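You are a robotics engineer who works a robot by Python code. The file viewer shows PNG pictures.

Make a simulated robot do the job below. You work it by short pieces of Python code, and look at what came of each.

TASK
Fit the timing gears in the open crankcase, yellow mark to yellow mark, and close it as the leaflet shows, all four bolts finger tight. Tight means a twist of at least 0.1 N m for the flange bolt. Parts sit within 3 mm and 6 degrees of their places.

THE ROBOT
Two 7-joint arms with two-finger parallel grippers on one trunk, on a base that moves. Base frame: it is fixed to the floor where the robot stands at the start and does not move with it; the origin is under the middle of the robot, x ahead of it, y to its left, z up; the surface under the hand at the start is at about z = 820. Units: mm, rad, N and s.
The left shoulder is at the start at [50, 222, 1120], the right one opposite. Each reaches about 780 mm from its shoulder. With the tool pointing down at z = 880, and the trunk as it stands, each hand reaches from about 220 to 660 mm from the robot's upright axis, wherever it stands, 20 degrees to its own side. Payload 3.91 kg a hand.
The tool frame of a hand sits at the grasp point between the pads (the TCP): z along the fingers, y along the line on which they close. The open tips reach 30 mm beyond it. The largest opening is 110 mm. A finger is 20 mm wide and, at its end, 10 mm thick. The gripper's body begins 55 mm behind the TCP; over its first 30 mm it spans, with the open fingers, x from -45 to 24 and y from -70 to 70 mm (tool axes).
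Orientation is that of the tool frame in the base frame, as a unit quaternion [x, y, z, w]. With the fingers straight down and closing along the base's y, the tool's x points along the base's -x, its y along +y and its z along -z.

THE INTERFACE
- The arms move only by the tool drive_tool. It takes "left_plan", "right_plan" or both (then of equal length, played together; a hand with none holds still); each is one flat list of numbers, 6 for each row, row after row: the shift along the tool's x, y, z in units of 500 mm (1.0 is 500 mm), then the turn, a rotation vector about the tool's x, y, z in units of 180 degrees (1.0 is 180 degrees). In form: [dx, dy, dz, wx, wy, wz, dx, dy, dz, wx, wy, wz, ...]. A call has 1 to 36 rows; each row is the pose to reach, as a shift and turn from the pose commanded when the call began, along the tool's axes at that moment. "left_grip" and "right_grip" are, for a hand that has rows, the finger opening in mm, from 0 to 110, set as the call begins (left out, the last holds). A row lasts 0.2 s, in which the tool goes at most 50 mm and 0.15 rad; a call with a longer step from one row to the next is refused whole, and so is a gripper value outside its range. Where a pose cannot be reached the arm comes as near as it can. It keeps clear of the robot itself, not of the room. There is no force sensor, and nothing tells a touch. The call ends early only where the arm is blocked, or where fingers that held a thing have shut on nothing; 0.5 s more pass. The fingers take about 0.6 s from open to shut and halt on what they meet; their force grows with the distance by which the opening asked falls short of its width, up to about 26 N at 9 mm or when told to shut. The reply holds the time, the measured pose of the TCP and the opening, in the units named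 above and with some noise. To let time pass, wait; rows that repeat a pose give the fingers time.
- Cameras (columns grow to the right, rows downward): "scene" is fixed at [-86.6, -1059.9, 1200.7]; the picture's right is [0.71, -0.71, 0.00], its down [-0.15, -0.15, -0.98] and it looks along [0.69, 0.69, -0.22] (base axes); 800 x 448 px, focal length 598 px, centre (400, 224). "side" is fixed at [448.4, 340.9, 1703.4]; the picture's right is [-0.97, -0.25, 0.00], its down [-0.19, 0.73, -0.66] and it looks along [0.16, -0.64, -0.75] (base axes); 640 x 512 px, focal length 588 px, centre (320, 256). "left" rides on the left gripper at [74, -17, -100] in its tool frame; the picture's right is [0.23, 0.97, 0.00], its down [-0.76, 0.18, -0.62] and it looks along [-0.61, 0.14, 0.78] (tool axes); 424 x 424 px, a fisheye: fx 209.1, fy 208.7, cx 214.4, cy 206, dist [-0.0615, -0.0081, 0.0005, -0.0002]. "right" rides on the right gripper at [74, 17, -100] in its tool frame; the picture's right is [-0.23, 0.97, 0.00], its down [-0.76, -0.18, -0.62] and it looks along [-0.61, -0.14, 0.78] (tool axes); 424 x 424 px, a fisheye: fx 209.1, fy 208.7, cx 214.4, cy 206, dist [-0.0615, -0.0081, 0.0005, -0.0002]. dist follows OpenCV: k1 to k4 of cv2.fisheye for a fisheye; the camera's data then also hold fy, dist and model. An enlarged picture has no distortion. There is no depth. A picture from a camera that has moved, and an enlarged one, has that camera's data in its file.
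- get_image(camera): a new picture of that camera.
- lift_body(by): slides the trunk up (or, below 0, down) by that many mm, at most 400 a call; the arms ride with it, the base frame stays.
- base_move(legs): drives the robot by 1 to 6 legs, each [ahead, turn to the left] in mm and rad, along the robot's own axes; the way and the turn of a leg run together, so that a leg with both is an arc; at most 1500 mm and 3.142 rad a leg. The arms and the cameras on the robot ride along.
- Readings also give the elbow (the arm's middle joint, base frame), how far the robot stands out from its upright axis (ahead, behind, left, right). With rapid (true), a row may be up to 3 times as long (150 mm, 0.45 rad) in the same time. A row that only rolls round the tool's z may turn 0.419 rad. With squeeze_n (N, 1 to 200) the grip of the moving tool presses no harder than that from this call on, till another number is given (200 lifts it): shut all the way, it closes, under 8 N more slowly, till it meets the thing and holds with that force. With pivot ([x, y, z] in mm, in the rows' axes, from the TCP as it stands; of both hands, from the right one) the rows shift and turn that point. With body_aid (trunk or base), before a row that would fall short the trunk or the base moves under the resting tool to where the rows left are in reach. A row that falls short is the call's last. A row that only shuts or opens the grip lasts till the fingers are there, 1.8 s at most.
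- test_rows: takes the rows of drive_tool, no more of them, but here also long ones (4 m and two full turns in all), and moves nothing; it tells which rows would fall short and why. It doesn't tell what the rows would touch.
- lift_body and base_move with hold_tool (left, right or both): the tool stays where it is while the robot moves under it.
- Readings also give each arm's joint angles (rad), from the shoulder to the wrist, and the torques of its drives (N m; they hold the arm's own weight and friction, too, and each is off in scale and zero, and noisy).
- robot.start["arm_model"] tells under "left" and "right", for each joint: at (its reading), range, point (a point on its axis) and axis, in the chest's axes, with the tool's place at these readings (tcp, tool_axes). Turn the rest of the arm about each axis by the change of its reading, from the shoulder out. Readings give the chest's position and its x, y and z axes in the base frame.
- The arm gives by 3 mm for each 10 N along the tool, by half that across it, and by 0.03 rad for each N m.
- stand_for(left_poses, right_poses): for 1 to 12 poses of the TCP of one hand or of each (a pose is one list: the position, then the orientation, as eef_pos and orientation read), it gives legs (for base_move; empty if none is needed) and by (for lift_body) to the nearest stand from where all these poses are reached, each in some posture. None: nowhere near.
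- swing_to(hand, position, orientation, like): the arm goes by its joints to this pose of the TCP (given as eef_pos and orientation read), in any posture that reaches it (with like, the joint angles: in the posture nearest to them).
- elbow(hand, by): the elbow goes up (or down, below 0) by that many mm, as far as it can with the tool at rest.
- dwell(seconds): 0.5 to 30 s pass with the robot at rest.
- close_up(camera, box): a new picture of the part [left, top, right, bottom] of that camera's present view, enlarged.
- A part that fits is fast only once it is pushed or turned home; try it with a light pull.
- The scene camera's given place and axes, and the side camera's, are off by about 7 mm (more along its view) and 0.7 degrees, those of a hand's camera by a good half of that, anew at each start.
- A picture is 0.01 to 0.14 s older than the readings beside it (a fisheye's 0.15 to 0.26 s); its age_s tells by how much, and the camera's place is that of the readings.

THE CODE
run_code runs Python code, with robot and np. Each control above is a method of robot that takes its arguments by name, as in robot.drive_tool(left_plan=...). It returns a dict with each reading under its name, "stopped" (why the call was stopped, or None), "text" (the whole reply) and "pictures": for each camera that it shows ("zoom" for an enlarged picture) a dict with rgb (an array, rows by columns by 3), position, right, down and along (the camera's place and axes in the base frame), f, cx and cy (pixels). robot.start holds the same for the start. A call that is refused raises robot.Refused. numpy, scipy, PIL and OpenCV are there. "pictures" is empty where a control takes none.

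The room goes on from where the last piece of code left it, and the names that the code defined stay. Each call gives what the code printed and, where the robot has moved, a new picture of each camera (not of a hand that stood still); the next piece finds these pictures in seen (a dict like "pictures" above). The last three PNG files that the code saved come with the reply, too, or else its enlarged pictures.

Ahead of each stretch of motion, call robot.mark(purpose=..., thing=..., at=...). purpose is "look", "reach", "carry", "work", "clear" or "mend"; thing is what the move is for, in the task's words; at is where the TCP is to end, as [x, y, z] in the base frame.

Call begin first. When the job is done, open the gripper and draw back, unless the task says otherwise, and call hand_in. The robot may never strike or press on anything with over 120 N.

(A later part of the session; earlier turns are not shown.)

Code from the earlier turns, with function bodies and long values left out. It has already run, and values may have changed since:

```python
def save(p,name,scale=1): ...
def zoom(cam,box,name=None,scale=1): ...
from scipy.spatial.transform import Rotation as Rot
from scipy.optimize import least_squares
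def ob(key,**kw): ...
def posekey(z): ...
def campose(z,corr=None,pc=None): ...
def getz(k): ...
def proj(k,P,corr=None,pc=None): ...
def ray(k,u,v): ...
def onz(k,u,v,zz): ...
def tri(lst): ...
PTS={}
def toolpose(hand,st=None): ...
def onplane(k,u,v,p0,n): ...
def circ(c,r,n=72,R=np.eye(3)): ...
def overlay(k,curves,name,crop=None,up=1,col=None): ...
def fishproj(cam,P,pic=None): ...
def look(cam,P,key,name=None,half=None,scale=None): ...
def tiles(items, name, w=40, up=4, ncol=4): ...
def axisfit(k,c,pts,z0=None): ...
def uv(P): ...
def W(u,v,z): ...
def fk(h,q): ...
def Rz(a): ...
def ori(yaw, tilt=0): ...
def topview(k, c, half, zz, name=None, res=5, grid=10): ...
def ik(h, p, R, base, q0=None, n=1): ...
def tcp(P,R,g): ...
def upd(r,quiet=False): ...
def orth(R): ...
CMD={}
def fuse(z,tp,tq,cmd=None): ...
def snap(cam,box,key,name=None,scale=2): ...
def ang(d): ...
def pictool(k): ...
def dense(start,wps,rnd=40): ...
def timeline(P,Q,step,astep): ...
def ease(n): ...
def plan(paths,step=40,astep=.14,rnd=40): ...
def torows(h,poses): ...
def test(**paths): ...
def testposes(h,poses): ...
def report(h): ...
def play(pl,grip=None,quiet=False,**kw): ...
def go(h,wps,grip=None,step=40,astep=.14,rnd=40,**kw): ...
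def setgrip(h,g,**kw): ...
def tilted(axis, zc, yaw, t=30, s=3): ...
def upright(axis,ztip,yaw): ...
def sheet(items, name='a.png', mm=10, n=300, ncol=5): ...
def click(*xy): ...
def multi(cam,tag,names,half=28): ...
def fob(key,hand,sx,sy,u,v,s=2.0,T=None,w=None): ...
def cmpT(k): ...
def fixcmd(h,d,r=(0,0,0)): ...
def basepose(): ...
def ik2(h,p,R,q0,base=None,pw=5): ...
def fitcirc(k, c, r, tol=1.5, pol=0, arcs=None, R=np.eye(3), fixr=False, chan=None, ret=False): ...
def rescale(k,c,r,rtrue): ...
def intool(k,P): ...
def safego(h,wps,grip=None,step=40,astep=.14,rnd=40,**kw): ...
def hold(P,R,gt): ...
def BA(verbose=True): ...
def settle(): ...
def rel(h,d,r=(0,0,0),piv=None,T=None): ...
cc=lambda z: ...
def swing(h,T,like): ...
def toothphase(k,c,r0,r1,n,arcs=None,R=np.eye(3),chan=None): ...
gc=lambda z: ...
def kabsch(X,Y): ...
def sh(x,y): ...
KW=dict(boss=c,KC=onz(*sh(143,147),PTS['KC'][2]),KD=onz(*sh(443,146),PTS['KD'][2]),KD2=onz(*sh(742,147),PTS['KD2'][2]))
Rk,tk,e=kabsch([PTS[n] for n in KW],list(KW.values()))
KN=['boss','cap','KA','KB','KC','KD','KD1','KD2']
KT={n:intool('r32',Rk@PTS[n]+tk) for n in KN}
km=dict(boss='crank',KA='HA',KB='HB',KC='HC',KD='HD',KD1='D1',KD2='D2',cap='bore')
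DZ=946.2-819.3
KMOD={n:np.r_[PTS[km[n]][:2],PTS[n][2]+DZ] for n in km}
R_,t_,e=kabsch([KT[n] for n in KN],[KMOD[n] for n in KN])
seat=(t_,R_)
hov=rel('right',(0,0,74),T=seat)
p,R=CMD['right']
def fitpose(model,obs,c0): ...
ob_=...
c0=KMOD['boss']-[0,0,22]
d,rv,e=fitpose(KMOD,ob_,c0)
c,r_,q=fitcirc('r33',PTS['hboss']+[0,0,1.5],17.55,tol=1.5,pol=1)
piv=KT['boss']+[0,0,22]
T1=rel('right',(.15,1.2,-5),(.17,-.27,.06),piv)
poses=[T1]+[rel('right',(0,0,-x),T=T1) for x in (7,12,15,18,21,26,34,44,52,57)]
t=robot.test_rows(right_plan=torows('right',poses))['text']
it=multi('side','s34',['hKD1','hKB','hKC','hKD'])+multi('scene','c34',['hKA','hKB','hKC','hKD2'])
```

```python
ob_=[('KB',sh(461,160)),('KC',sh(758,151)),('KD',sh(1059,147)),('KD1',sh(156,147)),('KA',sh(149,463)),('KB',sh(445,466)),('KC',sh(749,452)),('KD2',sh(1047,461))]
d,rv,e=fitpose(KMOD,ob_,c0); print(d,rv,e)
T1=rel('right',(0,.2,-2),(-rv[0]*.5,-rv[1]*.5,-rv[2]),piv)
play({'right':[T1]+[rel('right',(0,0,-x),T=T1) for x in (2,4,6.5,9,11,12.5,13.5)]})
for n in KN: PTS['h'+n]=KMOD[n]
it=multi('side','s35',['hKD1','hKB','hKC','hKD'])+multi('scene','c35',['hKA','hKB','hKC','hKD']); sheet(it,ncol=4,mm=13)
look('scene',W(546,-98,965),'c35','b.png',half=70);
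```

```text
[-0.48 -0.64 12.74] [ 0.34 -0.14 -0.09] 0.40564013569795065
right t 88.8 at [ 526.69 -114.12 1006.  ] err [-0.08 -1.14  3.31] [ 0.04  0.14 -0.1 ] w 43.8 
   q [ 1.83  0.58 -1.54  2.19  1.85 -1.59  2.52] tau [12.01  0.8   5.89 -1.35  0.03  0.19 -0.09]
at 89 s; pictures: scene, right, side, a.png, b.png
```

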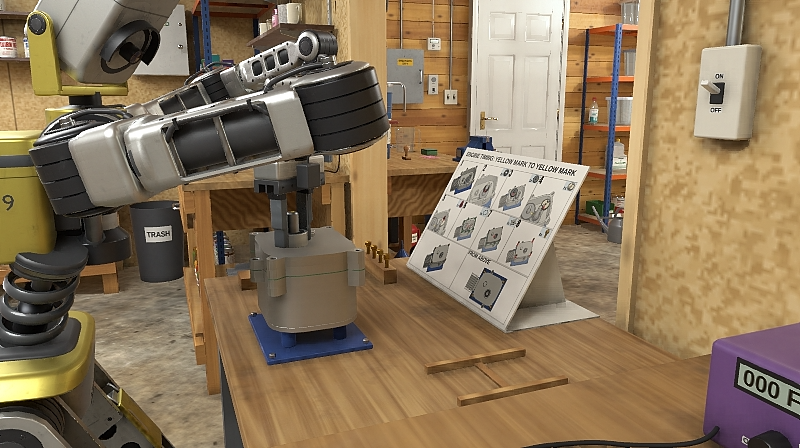

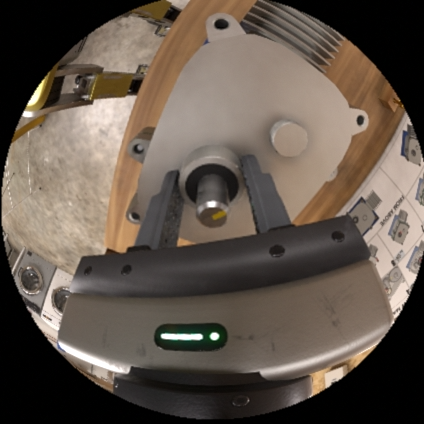

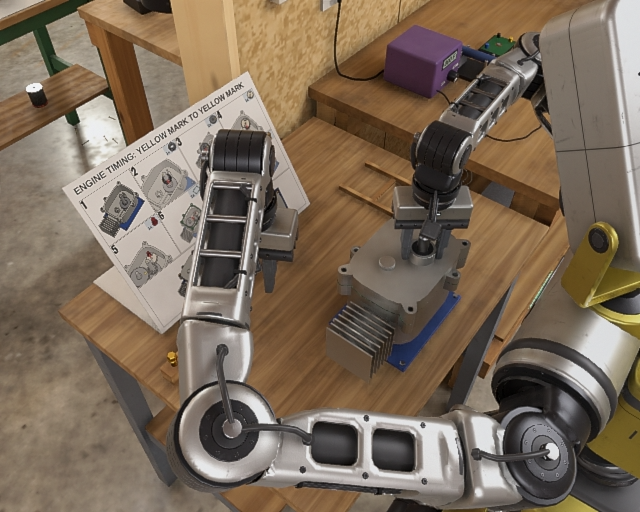

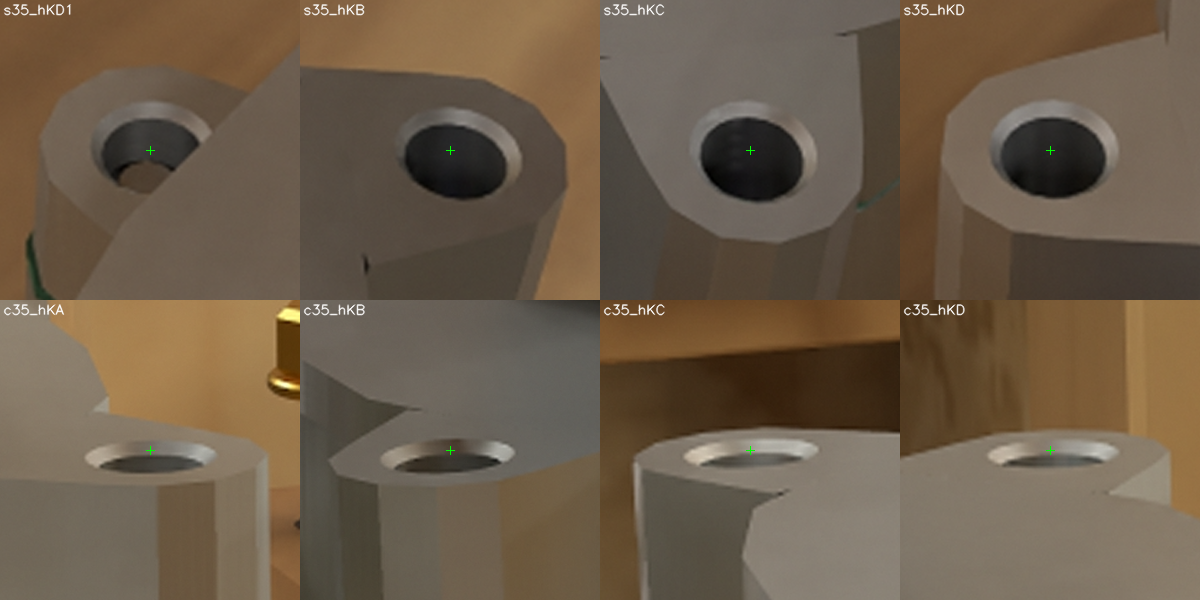

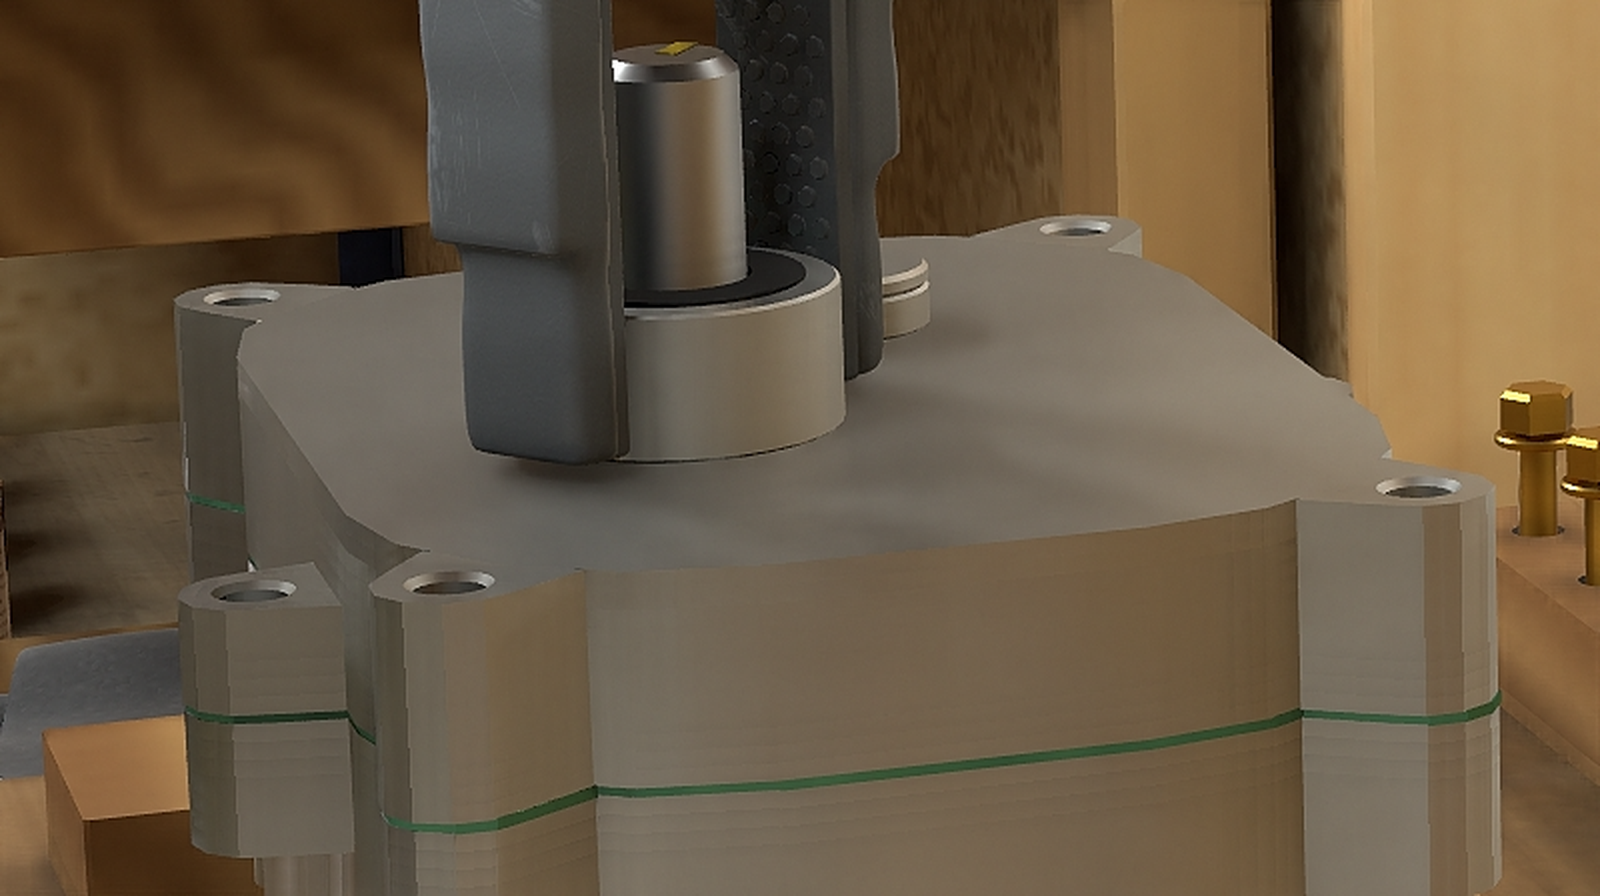

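```python
ob_=[('KB',sh(459,153)),('KC',sh(753,151)),('KD',sh(1054,149)),('KD1',sh(153,147)),('KA',sh(150,457)),('KB',sh(448,456)),('KC',sh(751,453)),('KD',sh(1053,454))]
print(fitpose(KMOD,ob_,c0))
for n,vs in dict(b1=[(861,101),(894,122),(884,155),(846,166),(816,146),(826,111)],b4=[(303,610),(336,636),(320,672),(279,681),(252,657),(266,620)]).items():
    P=np.array([uv(onz('s_bolts',*v,PTS[n][2])) for v in vs]); c=P.mean(0); print(n,[round(ang(x-c)%60,1) for x in P],np.linalg.norm(P-c,axis=1).mean())
print('flange',axisfit('s_bolts',PTS['b4'],[(247,684),(362,680),(305,730)]),'block',axisfit('s_bolts',PTS['b4'],[(292,748),(362,744),(327,776)]))
look('scene',PTS['b2']-[0,0,15],'c36','a.png',half=34)
print({n:uv(PTS[n]).round(2).tolist() for n in ['b1','b2','b3','b4']})
for n in 'ABCD':
    H=KMOD['K'+n]; T=upright(H,985,60)
    q,e,el=ik2('left',*T,[1.8,0,-1.5,1.5,1.8,-1.6,2]); print(n,q,e,el)
    testposes('left',[upright(PTS['b1'],900,60),upright(PTS['b1'],870,60),upright(PTS['b1'],1050,60),upright(H,1080,60),T,upright(H,978,-40),upright(H,978,-140),upright(H,978,-240)])
```

```text
(array([-0.21, -0.47, -0.34]), array([ 0.04, -0.01, -0.12]), np.float64(0.3725683261942976))
b1 [np.float64(4.8), np.float64(58.5), np.float64(58.6), np.float64(2.0), np.float64(1.0), np.float64(56.7)] 6.506999865512344
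b4 [np.float64(3.2), np.float64(53.6), np.float64(54.9), np.float64(58.2), np.float64(56.5), np.float64(54.5)] 6.34142548802787
flange [869.57   8.82   0.58] block [850.73   5.54   0.64]
{'b1': [765.43, 117.7, 878.57], 'b2': [765.4, 157.67, 878.57], 'b3': [765.31, 197.62, 878.57], 'b4': [765.12, 237.57, 878.6]}
A [ 1.91 -0.25 -1.68  1.16  1.95 -1.53  2.4 ] 0.1 [ 529.   94. 1210.]
left hand would fall short: row 4, 5, 6, 7, 8 (row 4: the arm would meet the other arm; short by 37.0 mm and 0.0 rad; the last pose is in reach with the trunk moved by 50.0 mm; with body_aid the robot looks for a place from which the rows are in reach)
B [ 2.18 -0.25 -1.74  1.6   2.18 -1.27  2.72] 0.1 [ 496.   95. 1278.]
left hand would fall short: row 4, 5, 6, 7, 8 (row 4: the arm would meet the other arm; short by 172.0 mm and 0.0 rad; the last pose is in reach with the trunk moved by -250.0 mm; with body_aid the robot looks for a place from which the rows are in reach)
C [ 2.35  0.29 -1.92  2.17  2.19 -1.13  2.63] 0.0 [ 469.  253. 1318.]
every row is in reach
D [ 2.03  0.31 -1.82  1.74  1.99 -1.41  2.36] 0.0 [ 518.  259. 1243.]
every row is in reach
at 89 s; pictures: scene, side, a.png
```

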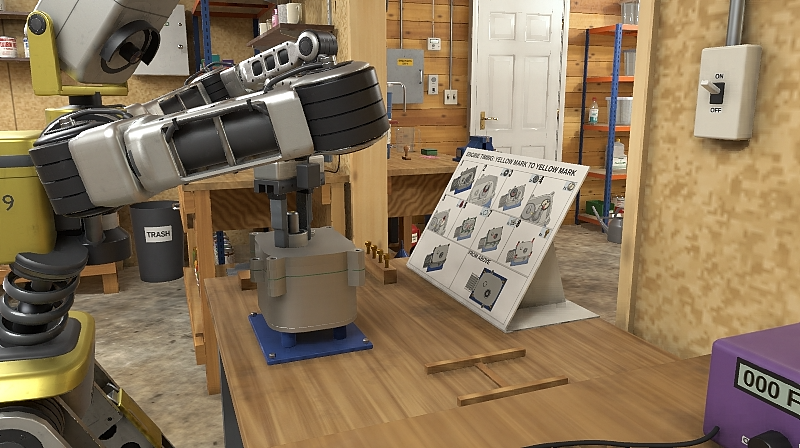

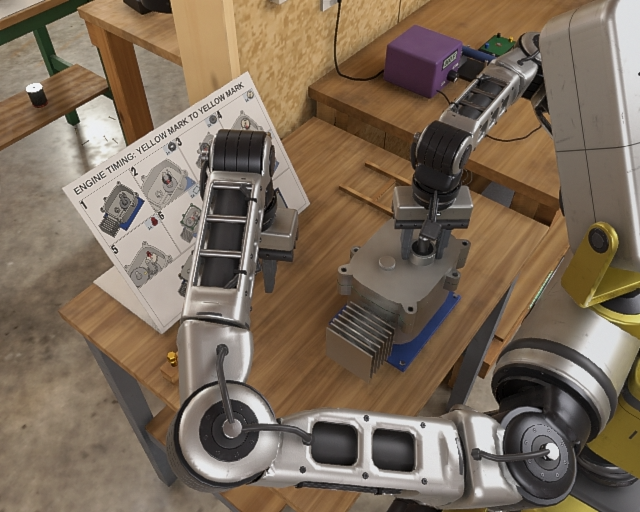

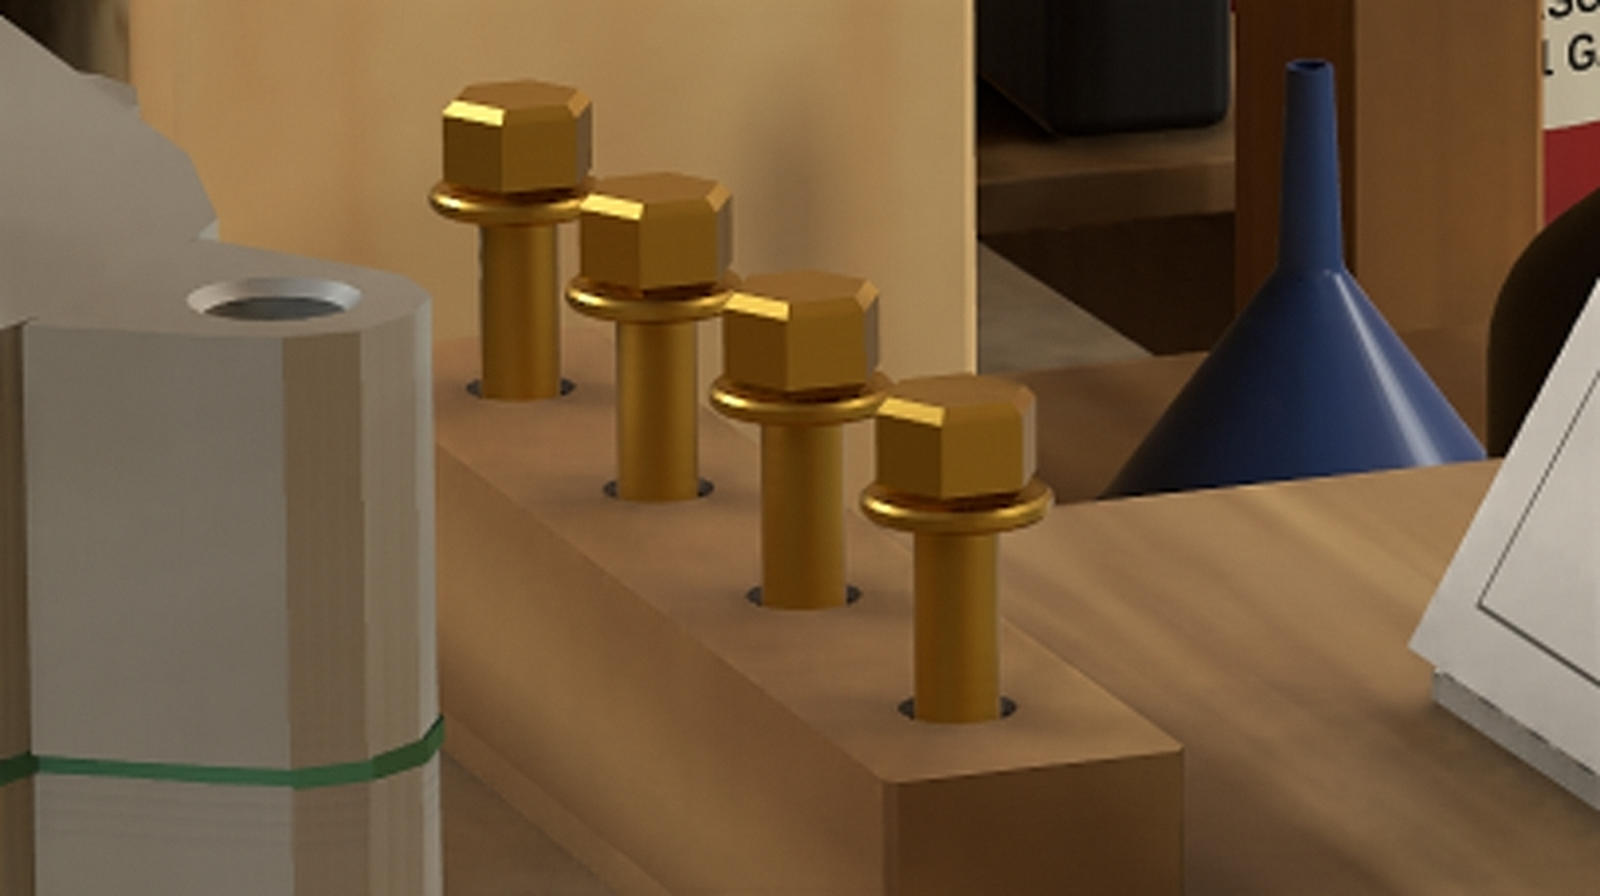

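```python
d,rv,_=fitpose(KMOD,ob_,c0); Q=Rz(np.radians(rv[2]))
for n in 'ABCD':
    cvr=c0+Q@(KMOD['K'+n]-c0)+W(*d); PTS['T'+n]=cvr
ob_T=[('TB',(459,153)),('TC',(753,151)),('TD',(1054,149)),('TA',(150,457)),('TB',(448,456)),('TC',(751,453)),('TD',(1053,454))]
for n,a in ob_T:
    k,u,v=sh(*a); ob(k,**{n:(u,v)})
park_r=(W(540,-450,1135),ori(-30))
robot.mark(purpose='clear',thing='crankcase cover',at=park_r[0].tolist())
play({'right':[rel('right',(0,0,2.5))]},{'right':60},quiet=True)
def boltT(b,dz=0): return upright(PTS[b],PTS[b][2]-8.2+dz,60)
pl=plan(dict(right=[rel('right',(0,0,85)),park_r],left=[boltT('b1',75),boltT('b1',22)]),rnd=25)
t=robot.test_rows(**{h+'_plan':torows(h,v) for h,v in pl.items()})['text']; assert 'every row' in t,t
robot.mark(purpose='reach',thing='flange bolt',at=boltT('b1')[0].tolist())
play(pl); settle()
it=multi('left','l37',['b1','b2','b3','b4'])+multi('side','s37',['TA','TB','TC','TD'])+multi('right','r37',['TA','TB','TC','TD','crank','PB','PA']); sheet(it,ncol=5,mm=11)
```

```text
Traceback (most recent call last):
  File "code72", line 13, in <module>
    t=robot.test_rows(**{h+'_plan':torows(h,v) for h,v in pl.items()})['text']; assert 'every row' in t,t
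                                                                                       ^^^^^^^^^^^^^^^^
AssertionError: right hand would fall short: row 17, 18 (row 17: joint 1, 6 at its end (1 is at the shoulder); short by 6.0 mm and 0.0 rad; another posture of the arm reaches the last pose; with body_aid the robot looks for a place from which the rows are in reach)
at 89 s; pictures: scene, right, side
```

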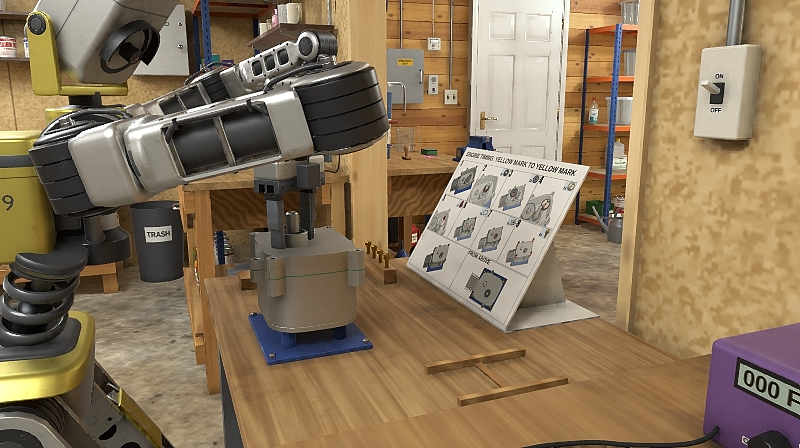

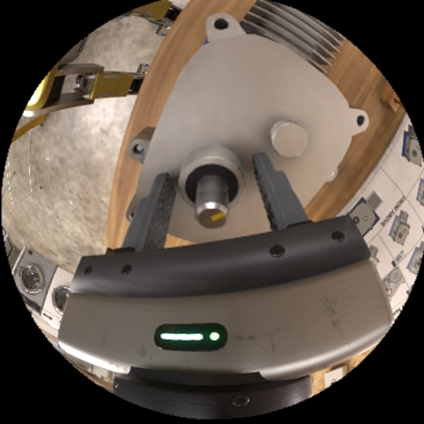

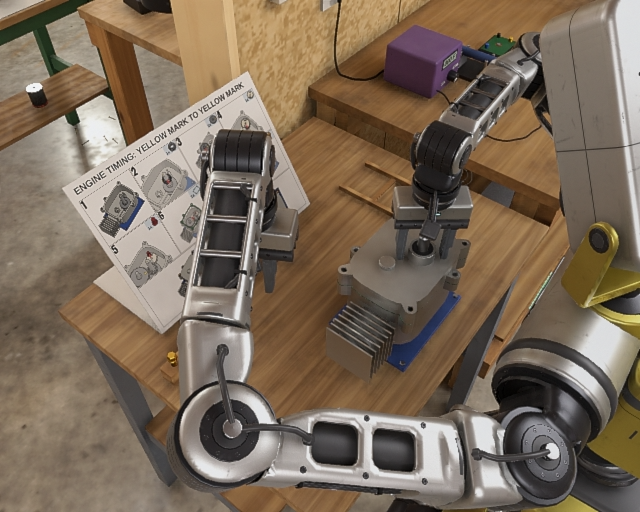

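```python
park_r=(W(650,-430,1110),ori(-45))
pl=plan(dict(right=[rel('right',(0,0,80)),park_r],left=[boltT('b1',75),boltT('b1',22)]),rnd=25)
t=robot.test_rows(**{h+'_plan':torows(h,v) for h,v in pl.items()})['text']; assert 'every row' in t,t
robot.mark(purpose='reach',thing='flange bolt',at=boltT('b1')[0].tolist())
play(pl); settle()
it=multi('left','l37',['b1','b2','b3','b4'])+multi('side','s37',['TA','TB','TC','TD'])+multi('right','r37',['TA','TB','TC','TD','crank','PB','PA']); sheet(it,ncol=5,mm=11)
```

```text
right t 93.5 at [ 647.01 -432.51 1111.9 ] err [-2.99 -2.51  1.9 ] [-0.13 -0.09  0.05] w 59.4 
   q [ 2.03  1.15 -1.58  1.51  1.75 -2.    1.21] tau [10.91 -3.19  5.61 -0.52 -0.11  0.08  0.05]
left t 93.5 at [765.13 114.94 923.2 ] err [-0.3  -2.76  0.83] [ 0.08 -0.09  0.17] w 25.3 
   q [ 1.7   0.4  -1.82  1.16  1.75 -1.44  1.76] tau [10.41  1.11  5.9  -1.05 -0.01  0.22  0.17]
at 94 s; pictures: scene, right, left, side, a.png
```

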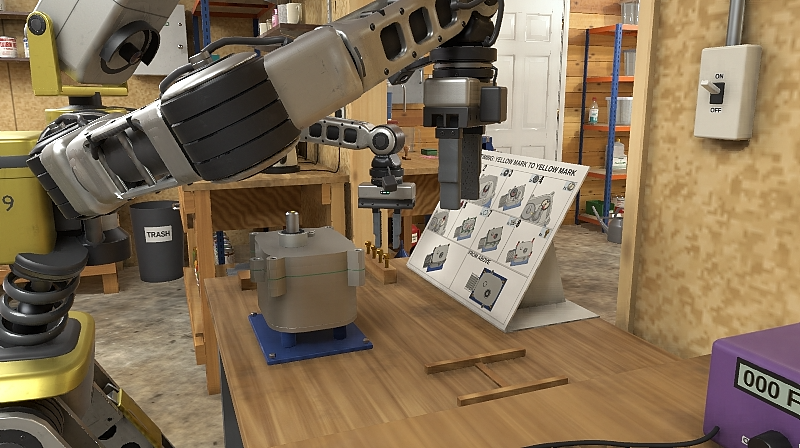

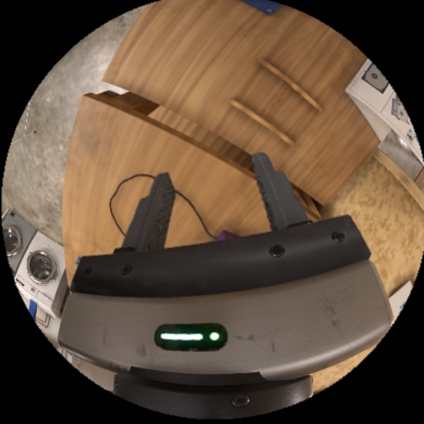

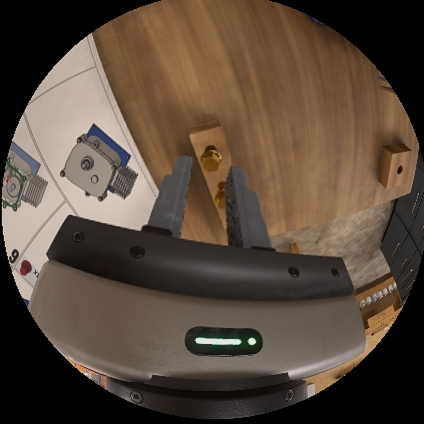

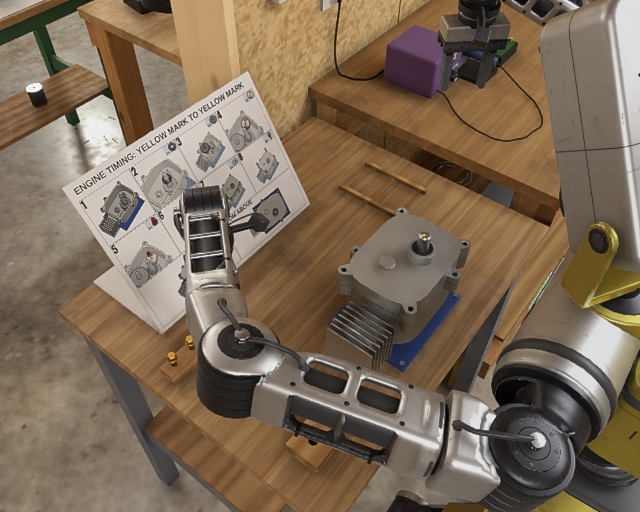

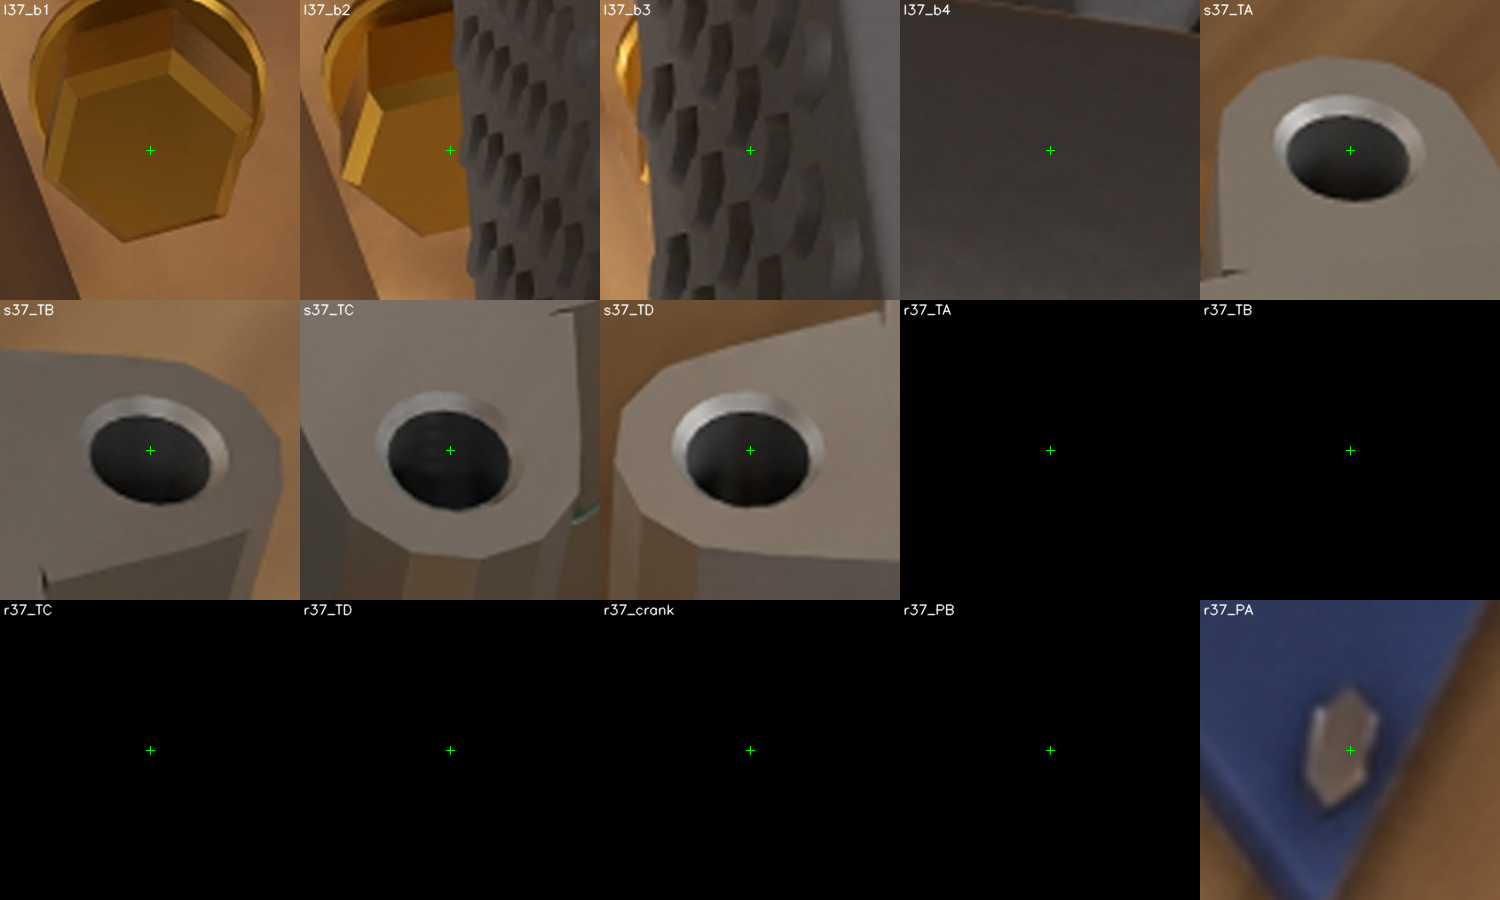

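```python
click((1349,148))
def center_on(k,u,v,P,h='left'):
    # belief offset of the commanded pose from one sighting of the known point P, the height being taken from the command
    p,R=pictool(k); dz=p[2]-CMD[h][0][2]; c=onz(k,u,v,P[2]+dz*.7); o=uv(p-CMD[h][0])-uv(c-P); o[2]=0; return o,dz
off,dz=center_on(*sh(147,157.5),PTS['b1']); print(off,dz); assert np.abs(off).max()<2.5
fixcmd('left',off)
safego('left',[boltT('b1')],step=12); setgrip('left',0)
look('left',PTS['b1'],'l38','a.png',half=36); look('scene',PTS['b1'],'c38','b.png',half=40);
```

```text
[ 0.67 -1.25  0.  ] 2.1934188061363784
left t 94.8 at [764.41 118.33 902.1 ] err [-1.02  0.64  1.73] [ 0.08 -0.09  0.17] w 25.3 
   q [ 1.66  0.4  -1.82  1.17  1.73 -1.4   1.76] tau [11.06 -0.04  6.37 -1.22  0.01  0.15  0.07]
left t 95.5 at [764.19 118.57 902.4 ] err [-1.24  0.87  2.03] [ 0.08 -0.09  0.17] w 13.9 
   q [ 1.67  0.4  -1.84  1.17  1.74 -1.39  1.76] tau [10.75  0.45  6.15 -1.04  0.01 -0.1   0.04]
at 96 s; pictures: scene, left, side, a.png, b.png
```

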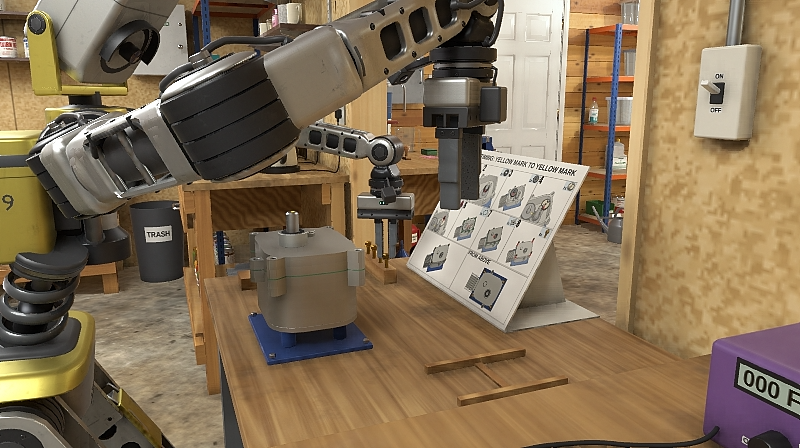

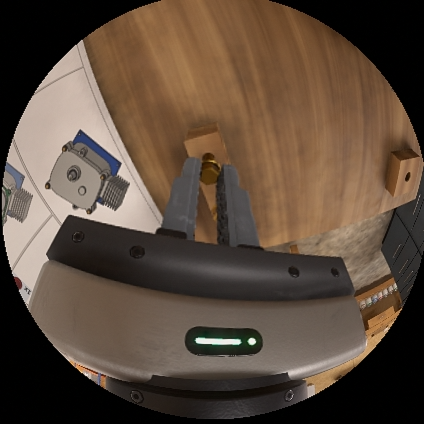

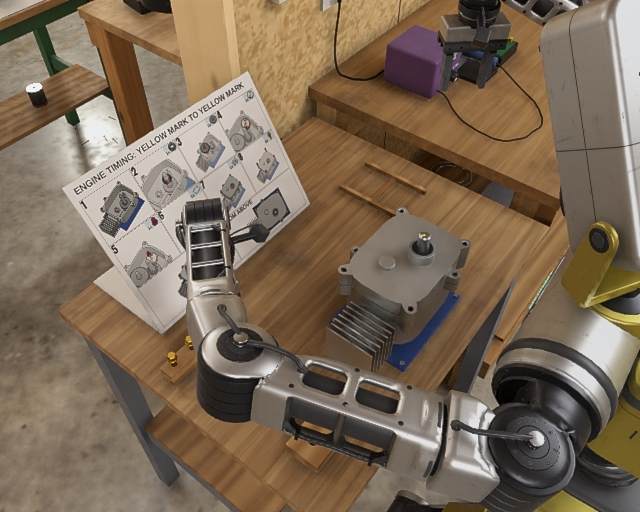

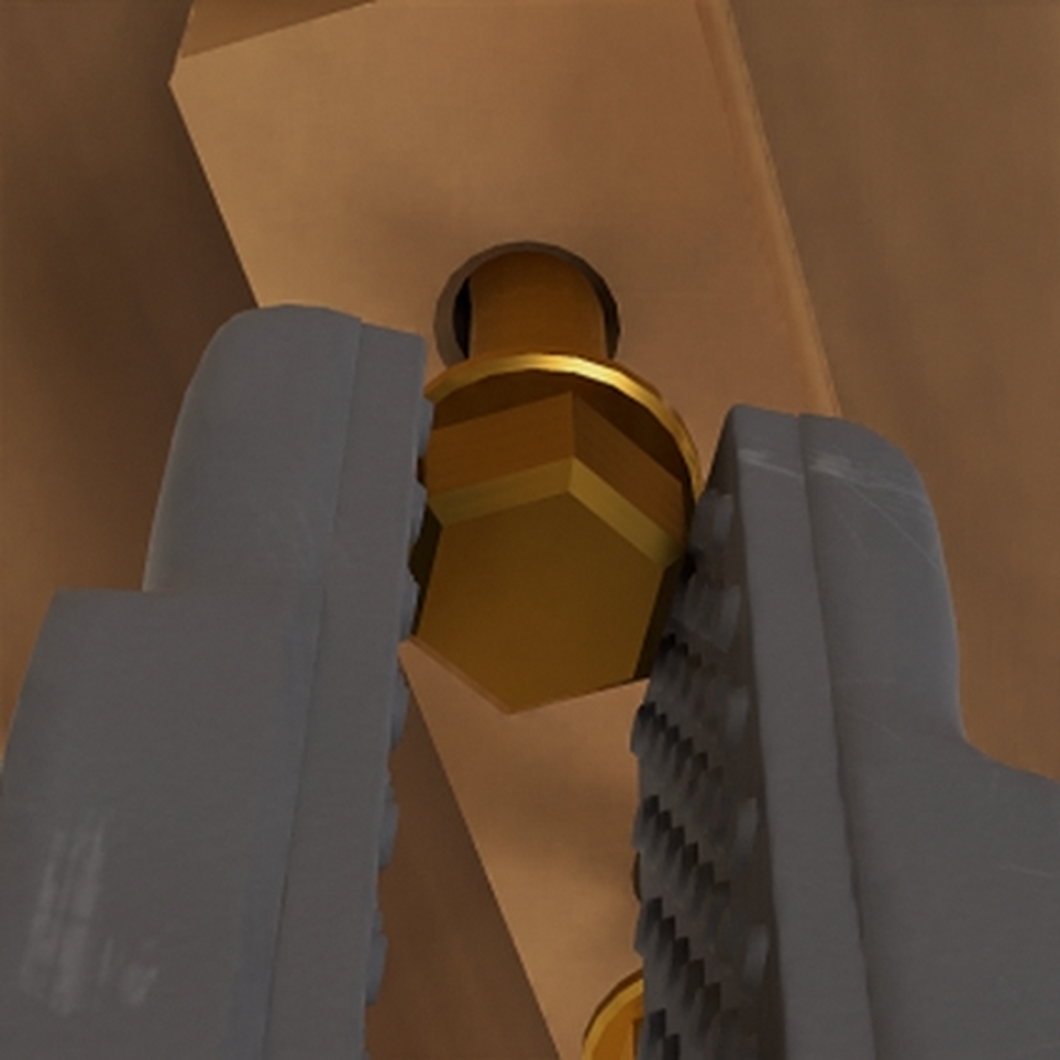

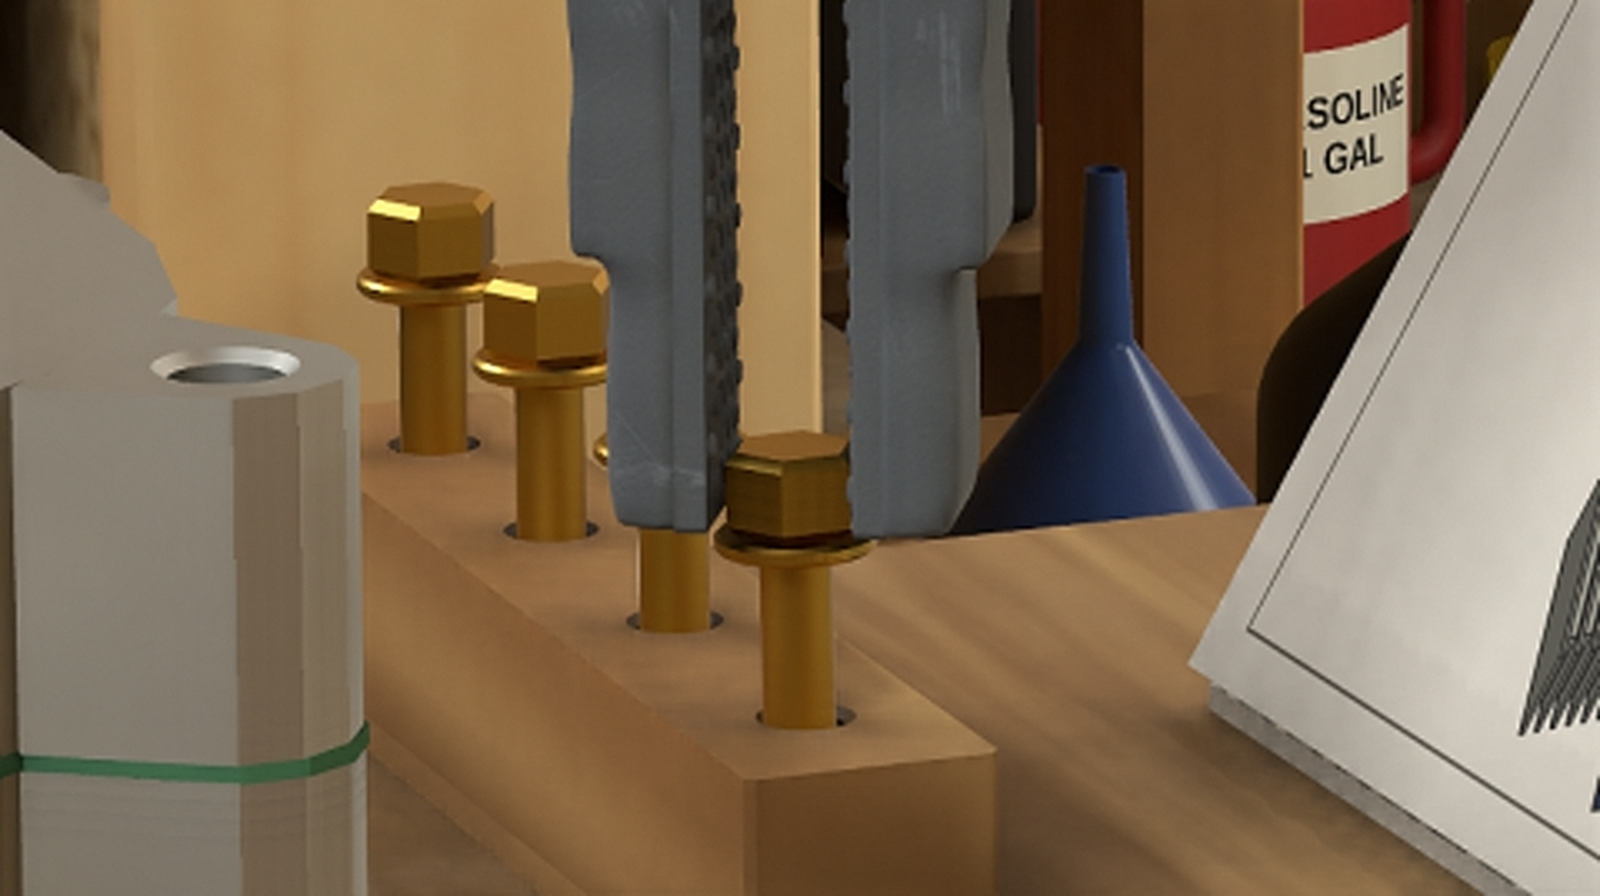

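```python
def ontool(k,u,v,z):
    p,R=pictool(k); return (onplane(k,u,v,p+R[:,2]*z,R[:,2])-p)@R
bt=ontool('l38',540,600,21.8); print(bt)
fixcmd('left',(-.9,.3,0))
H=PTS['TD']; hov=upright(H,1028,60)
robot.mark(purpose='carry',thing='flange bolt',at=upright(H,985,60)[0].tolist())
safego('left',[rel('left',(0,0,60)),(W(690,55,1070),ori(60)),rel('left',(3,2,10),T=hov),hov],step=36,rnd=18); settle()
look('left',H+[0,0,25],'l39','a.png',half=45); look('scene',H+[0,0,25],'c39','b.png',half=60); look('side',H+[0,0,25],'s39','c.png');
```

```text
[ 1.62 -0.21 21.8 ]
left t 98.1 at [ 609.57  -14.07 1057.9 ] err [ 1.4  -1.23 -0.1 ] [ 0.08 -0.09  0.17] w 13.9 
   q [ 2.01  0.31 -1.67  1.67  1.99 -1.57  2.37] tau [ 8.07  1.57  6.63 -1.84  0.01  0.09  0.02]
at 99 s; pictures: scene, left, side, a.png, b.png, c.png
```

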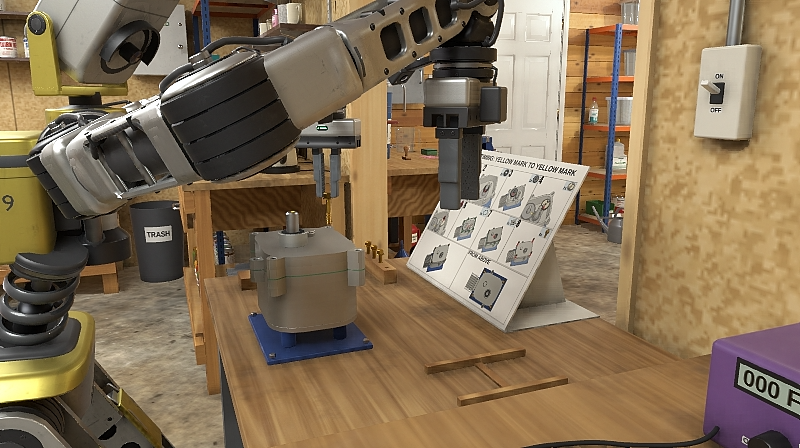

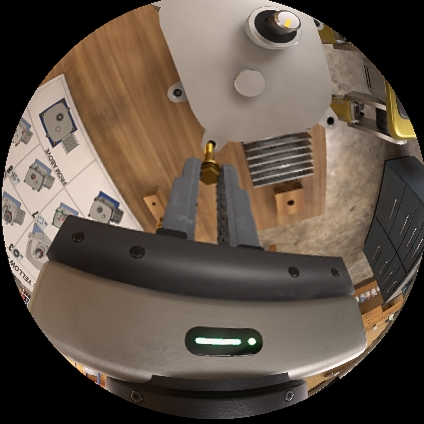

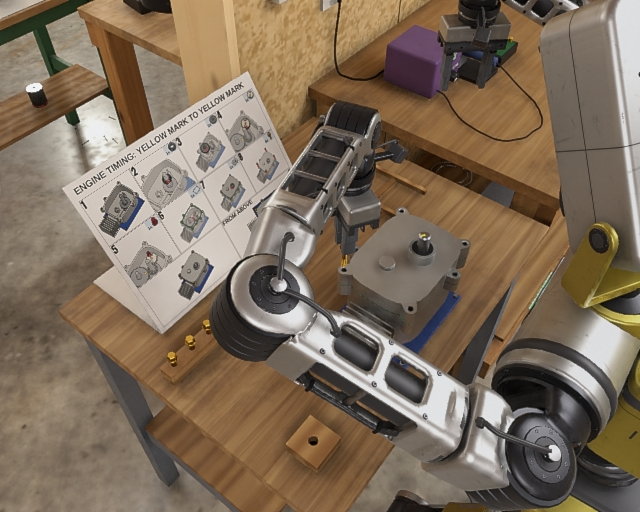

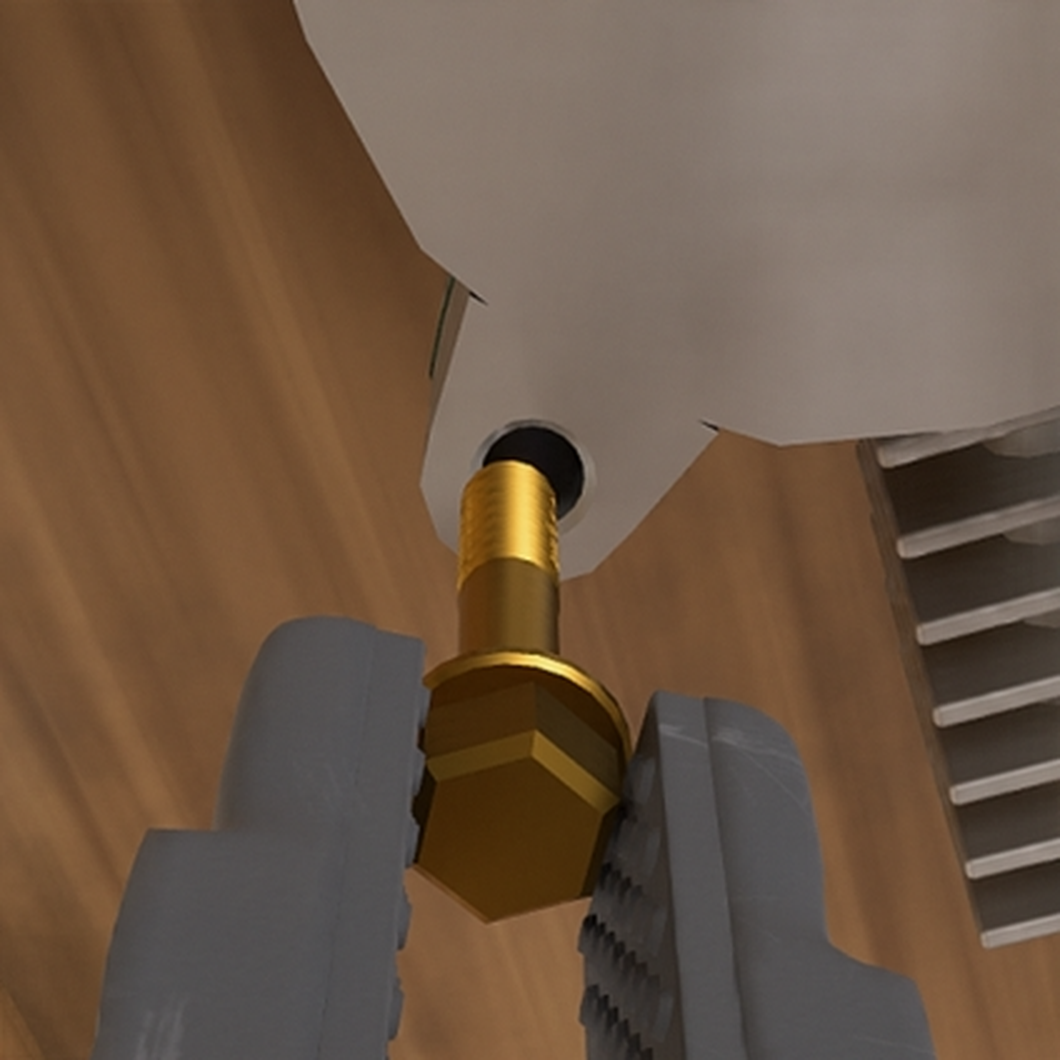

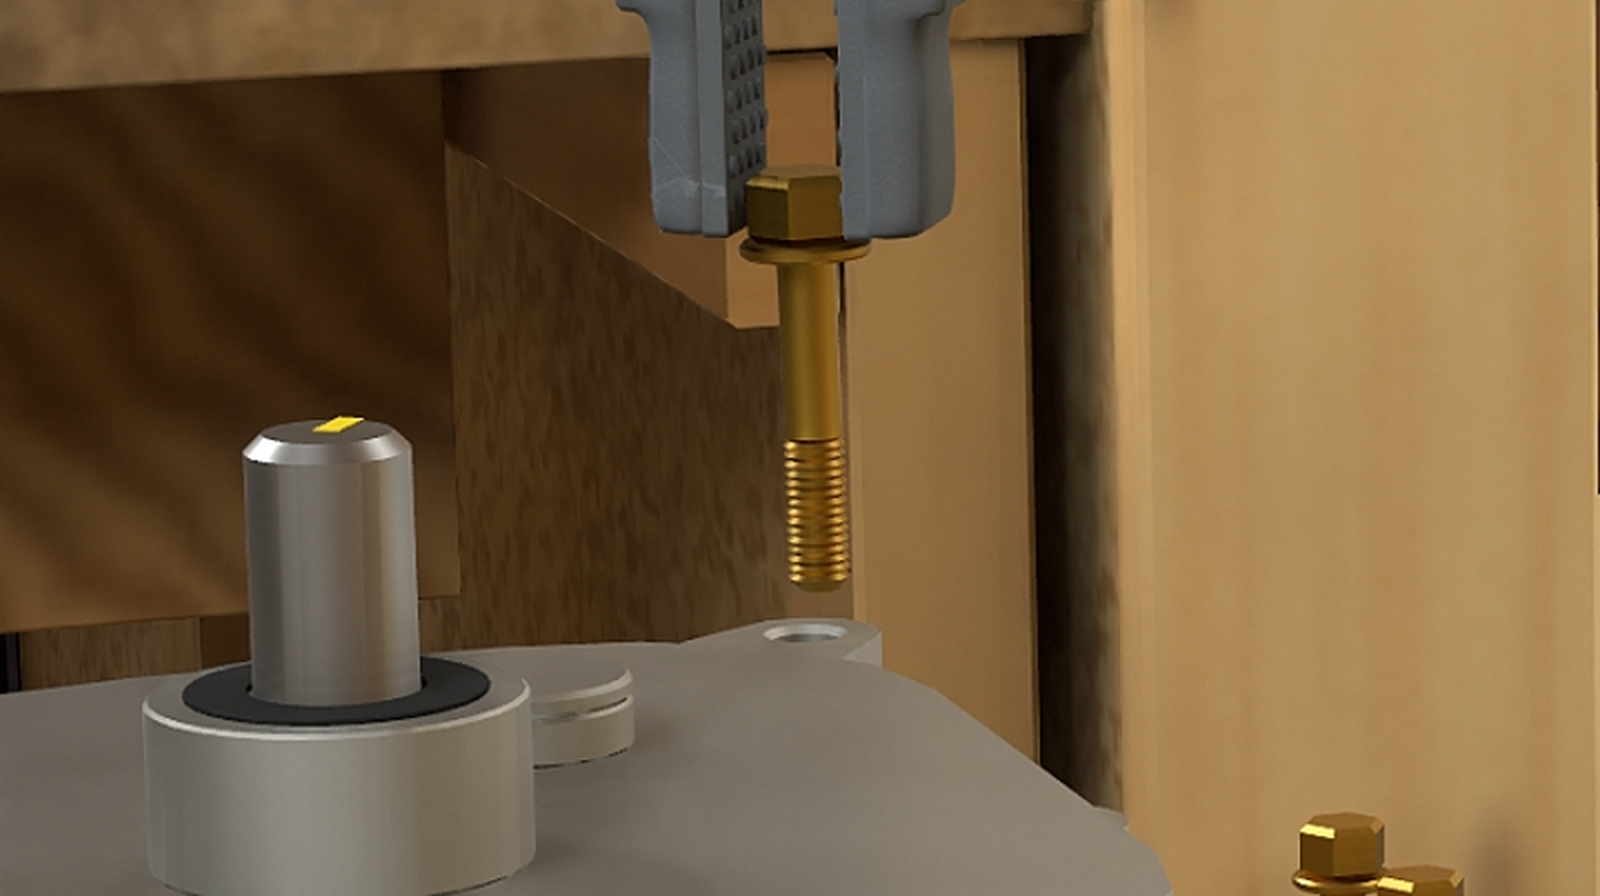

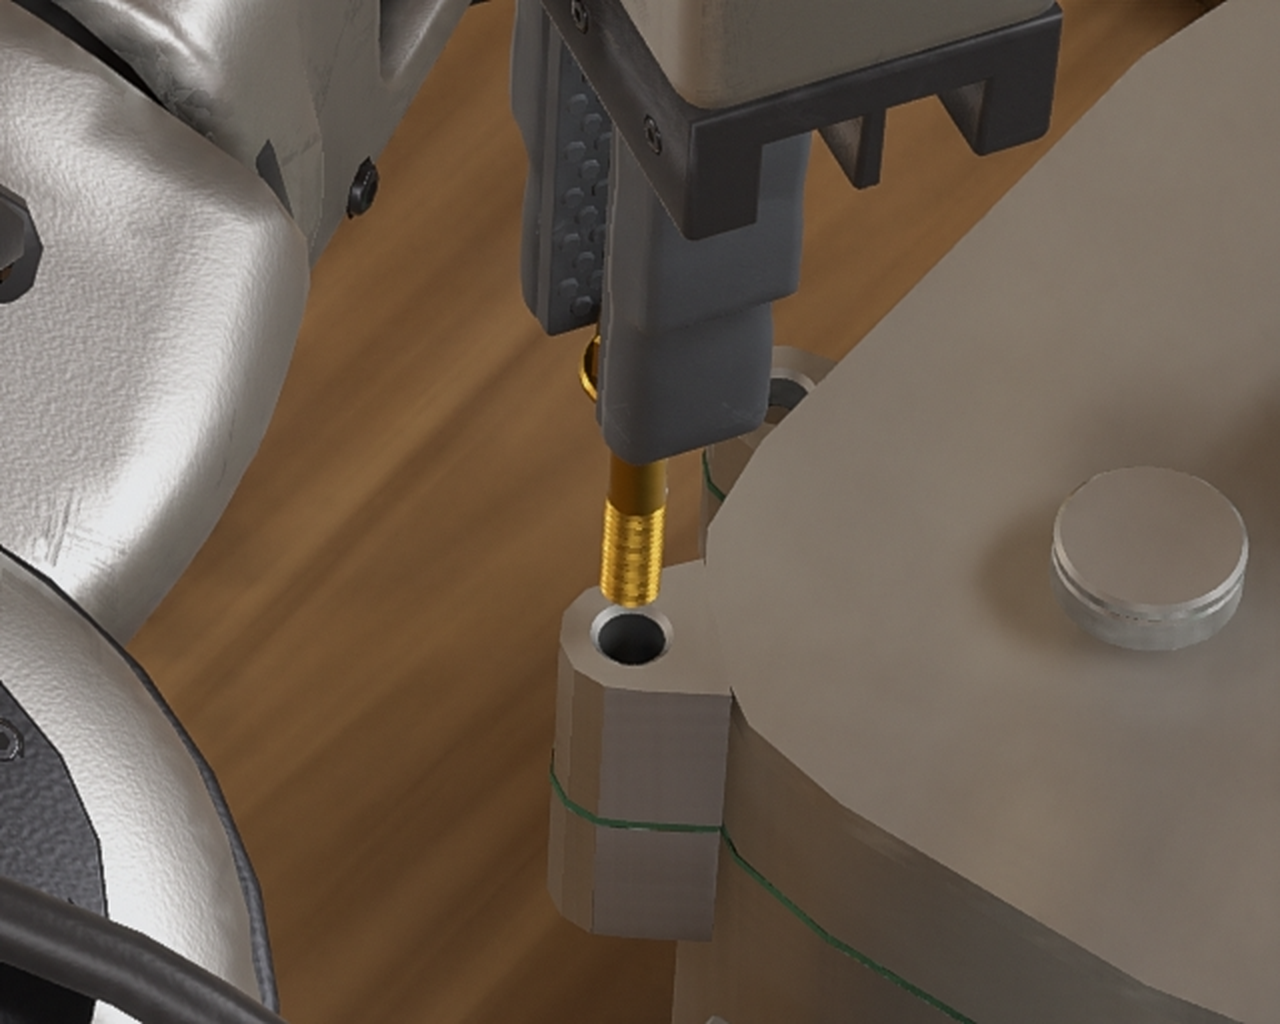

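```python
ob('l39',TD=(533,474)); ob('c39',TD=(805,631)); ob('s39',TD=(632,634))
for n,rr,pol in(('crank',7.46,0),('TC',5.55,0)):
    look('left',PTS[n],'l39'+n,half=28); c,r_,q=fitcirc('l39'+n,PTS[n],rr,tol=1.0,pol=pol); print(n,uv(c-PTS[n]),r_,q)
sheet([('l39crank','crank',PTS['crank']),('l39TC','TC',PTS['TC'])]+multi('left','l39',['b2','b3']),ncol=4,mm=11)
hole=tri([('c39',805,631),('s39',632,634)]); tip=tri([('c39',819.5,578),('s39',630,587)]); print('fixed cams',uv(tip-hole),uv(hole-PTS['TD']))
```

```text
crank [ 0.23 -0.26  0.  ] 7.55535321218501 0.98
TC [ 0.15 -0.11  0.  ] 4.864914188680357 0.58
fixed cams [ 1.74 -1.43  7.21] [0.01 0.38 0.51]
at 99 s; pictures: a.png
```

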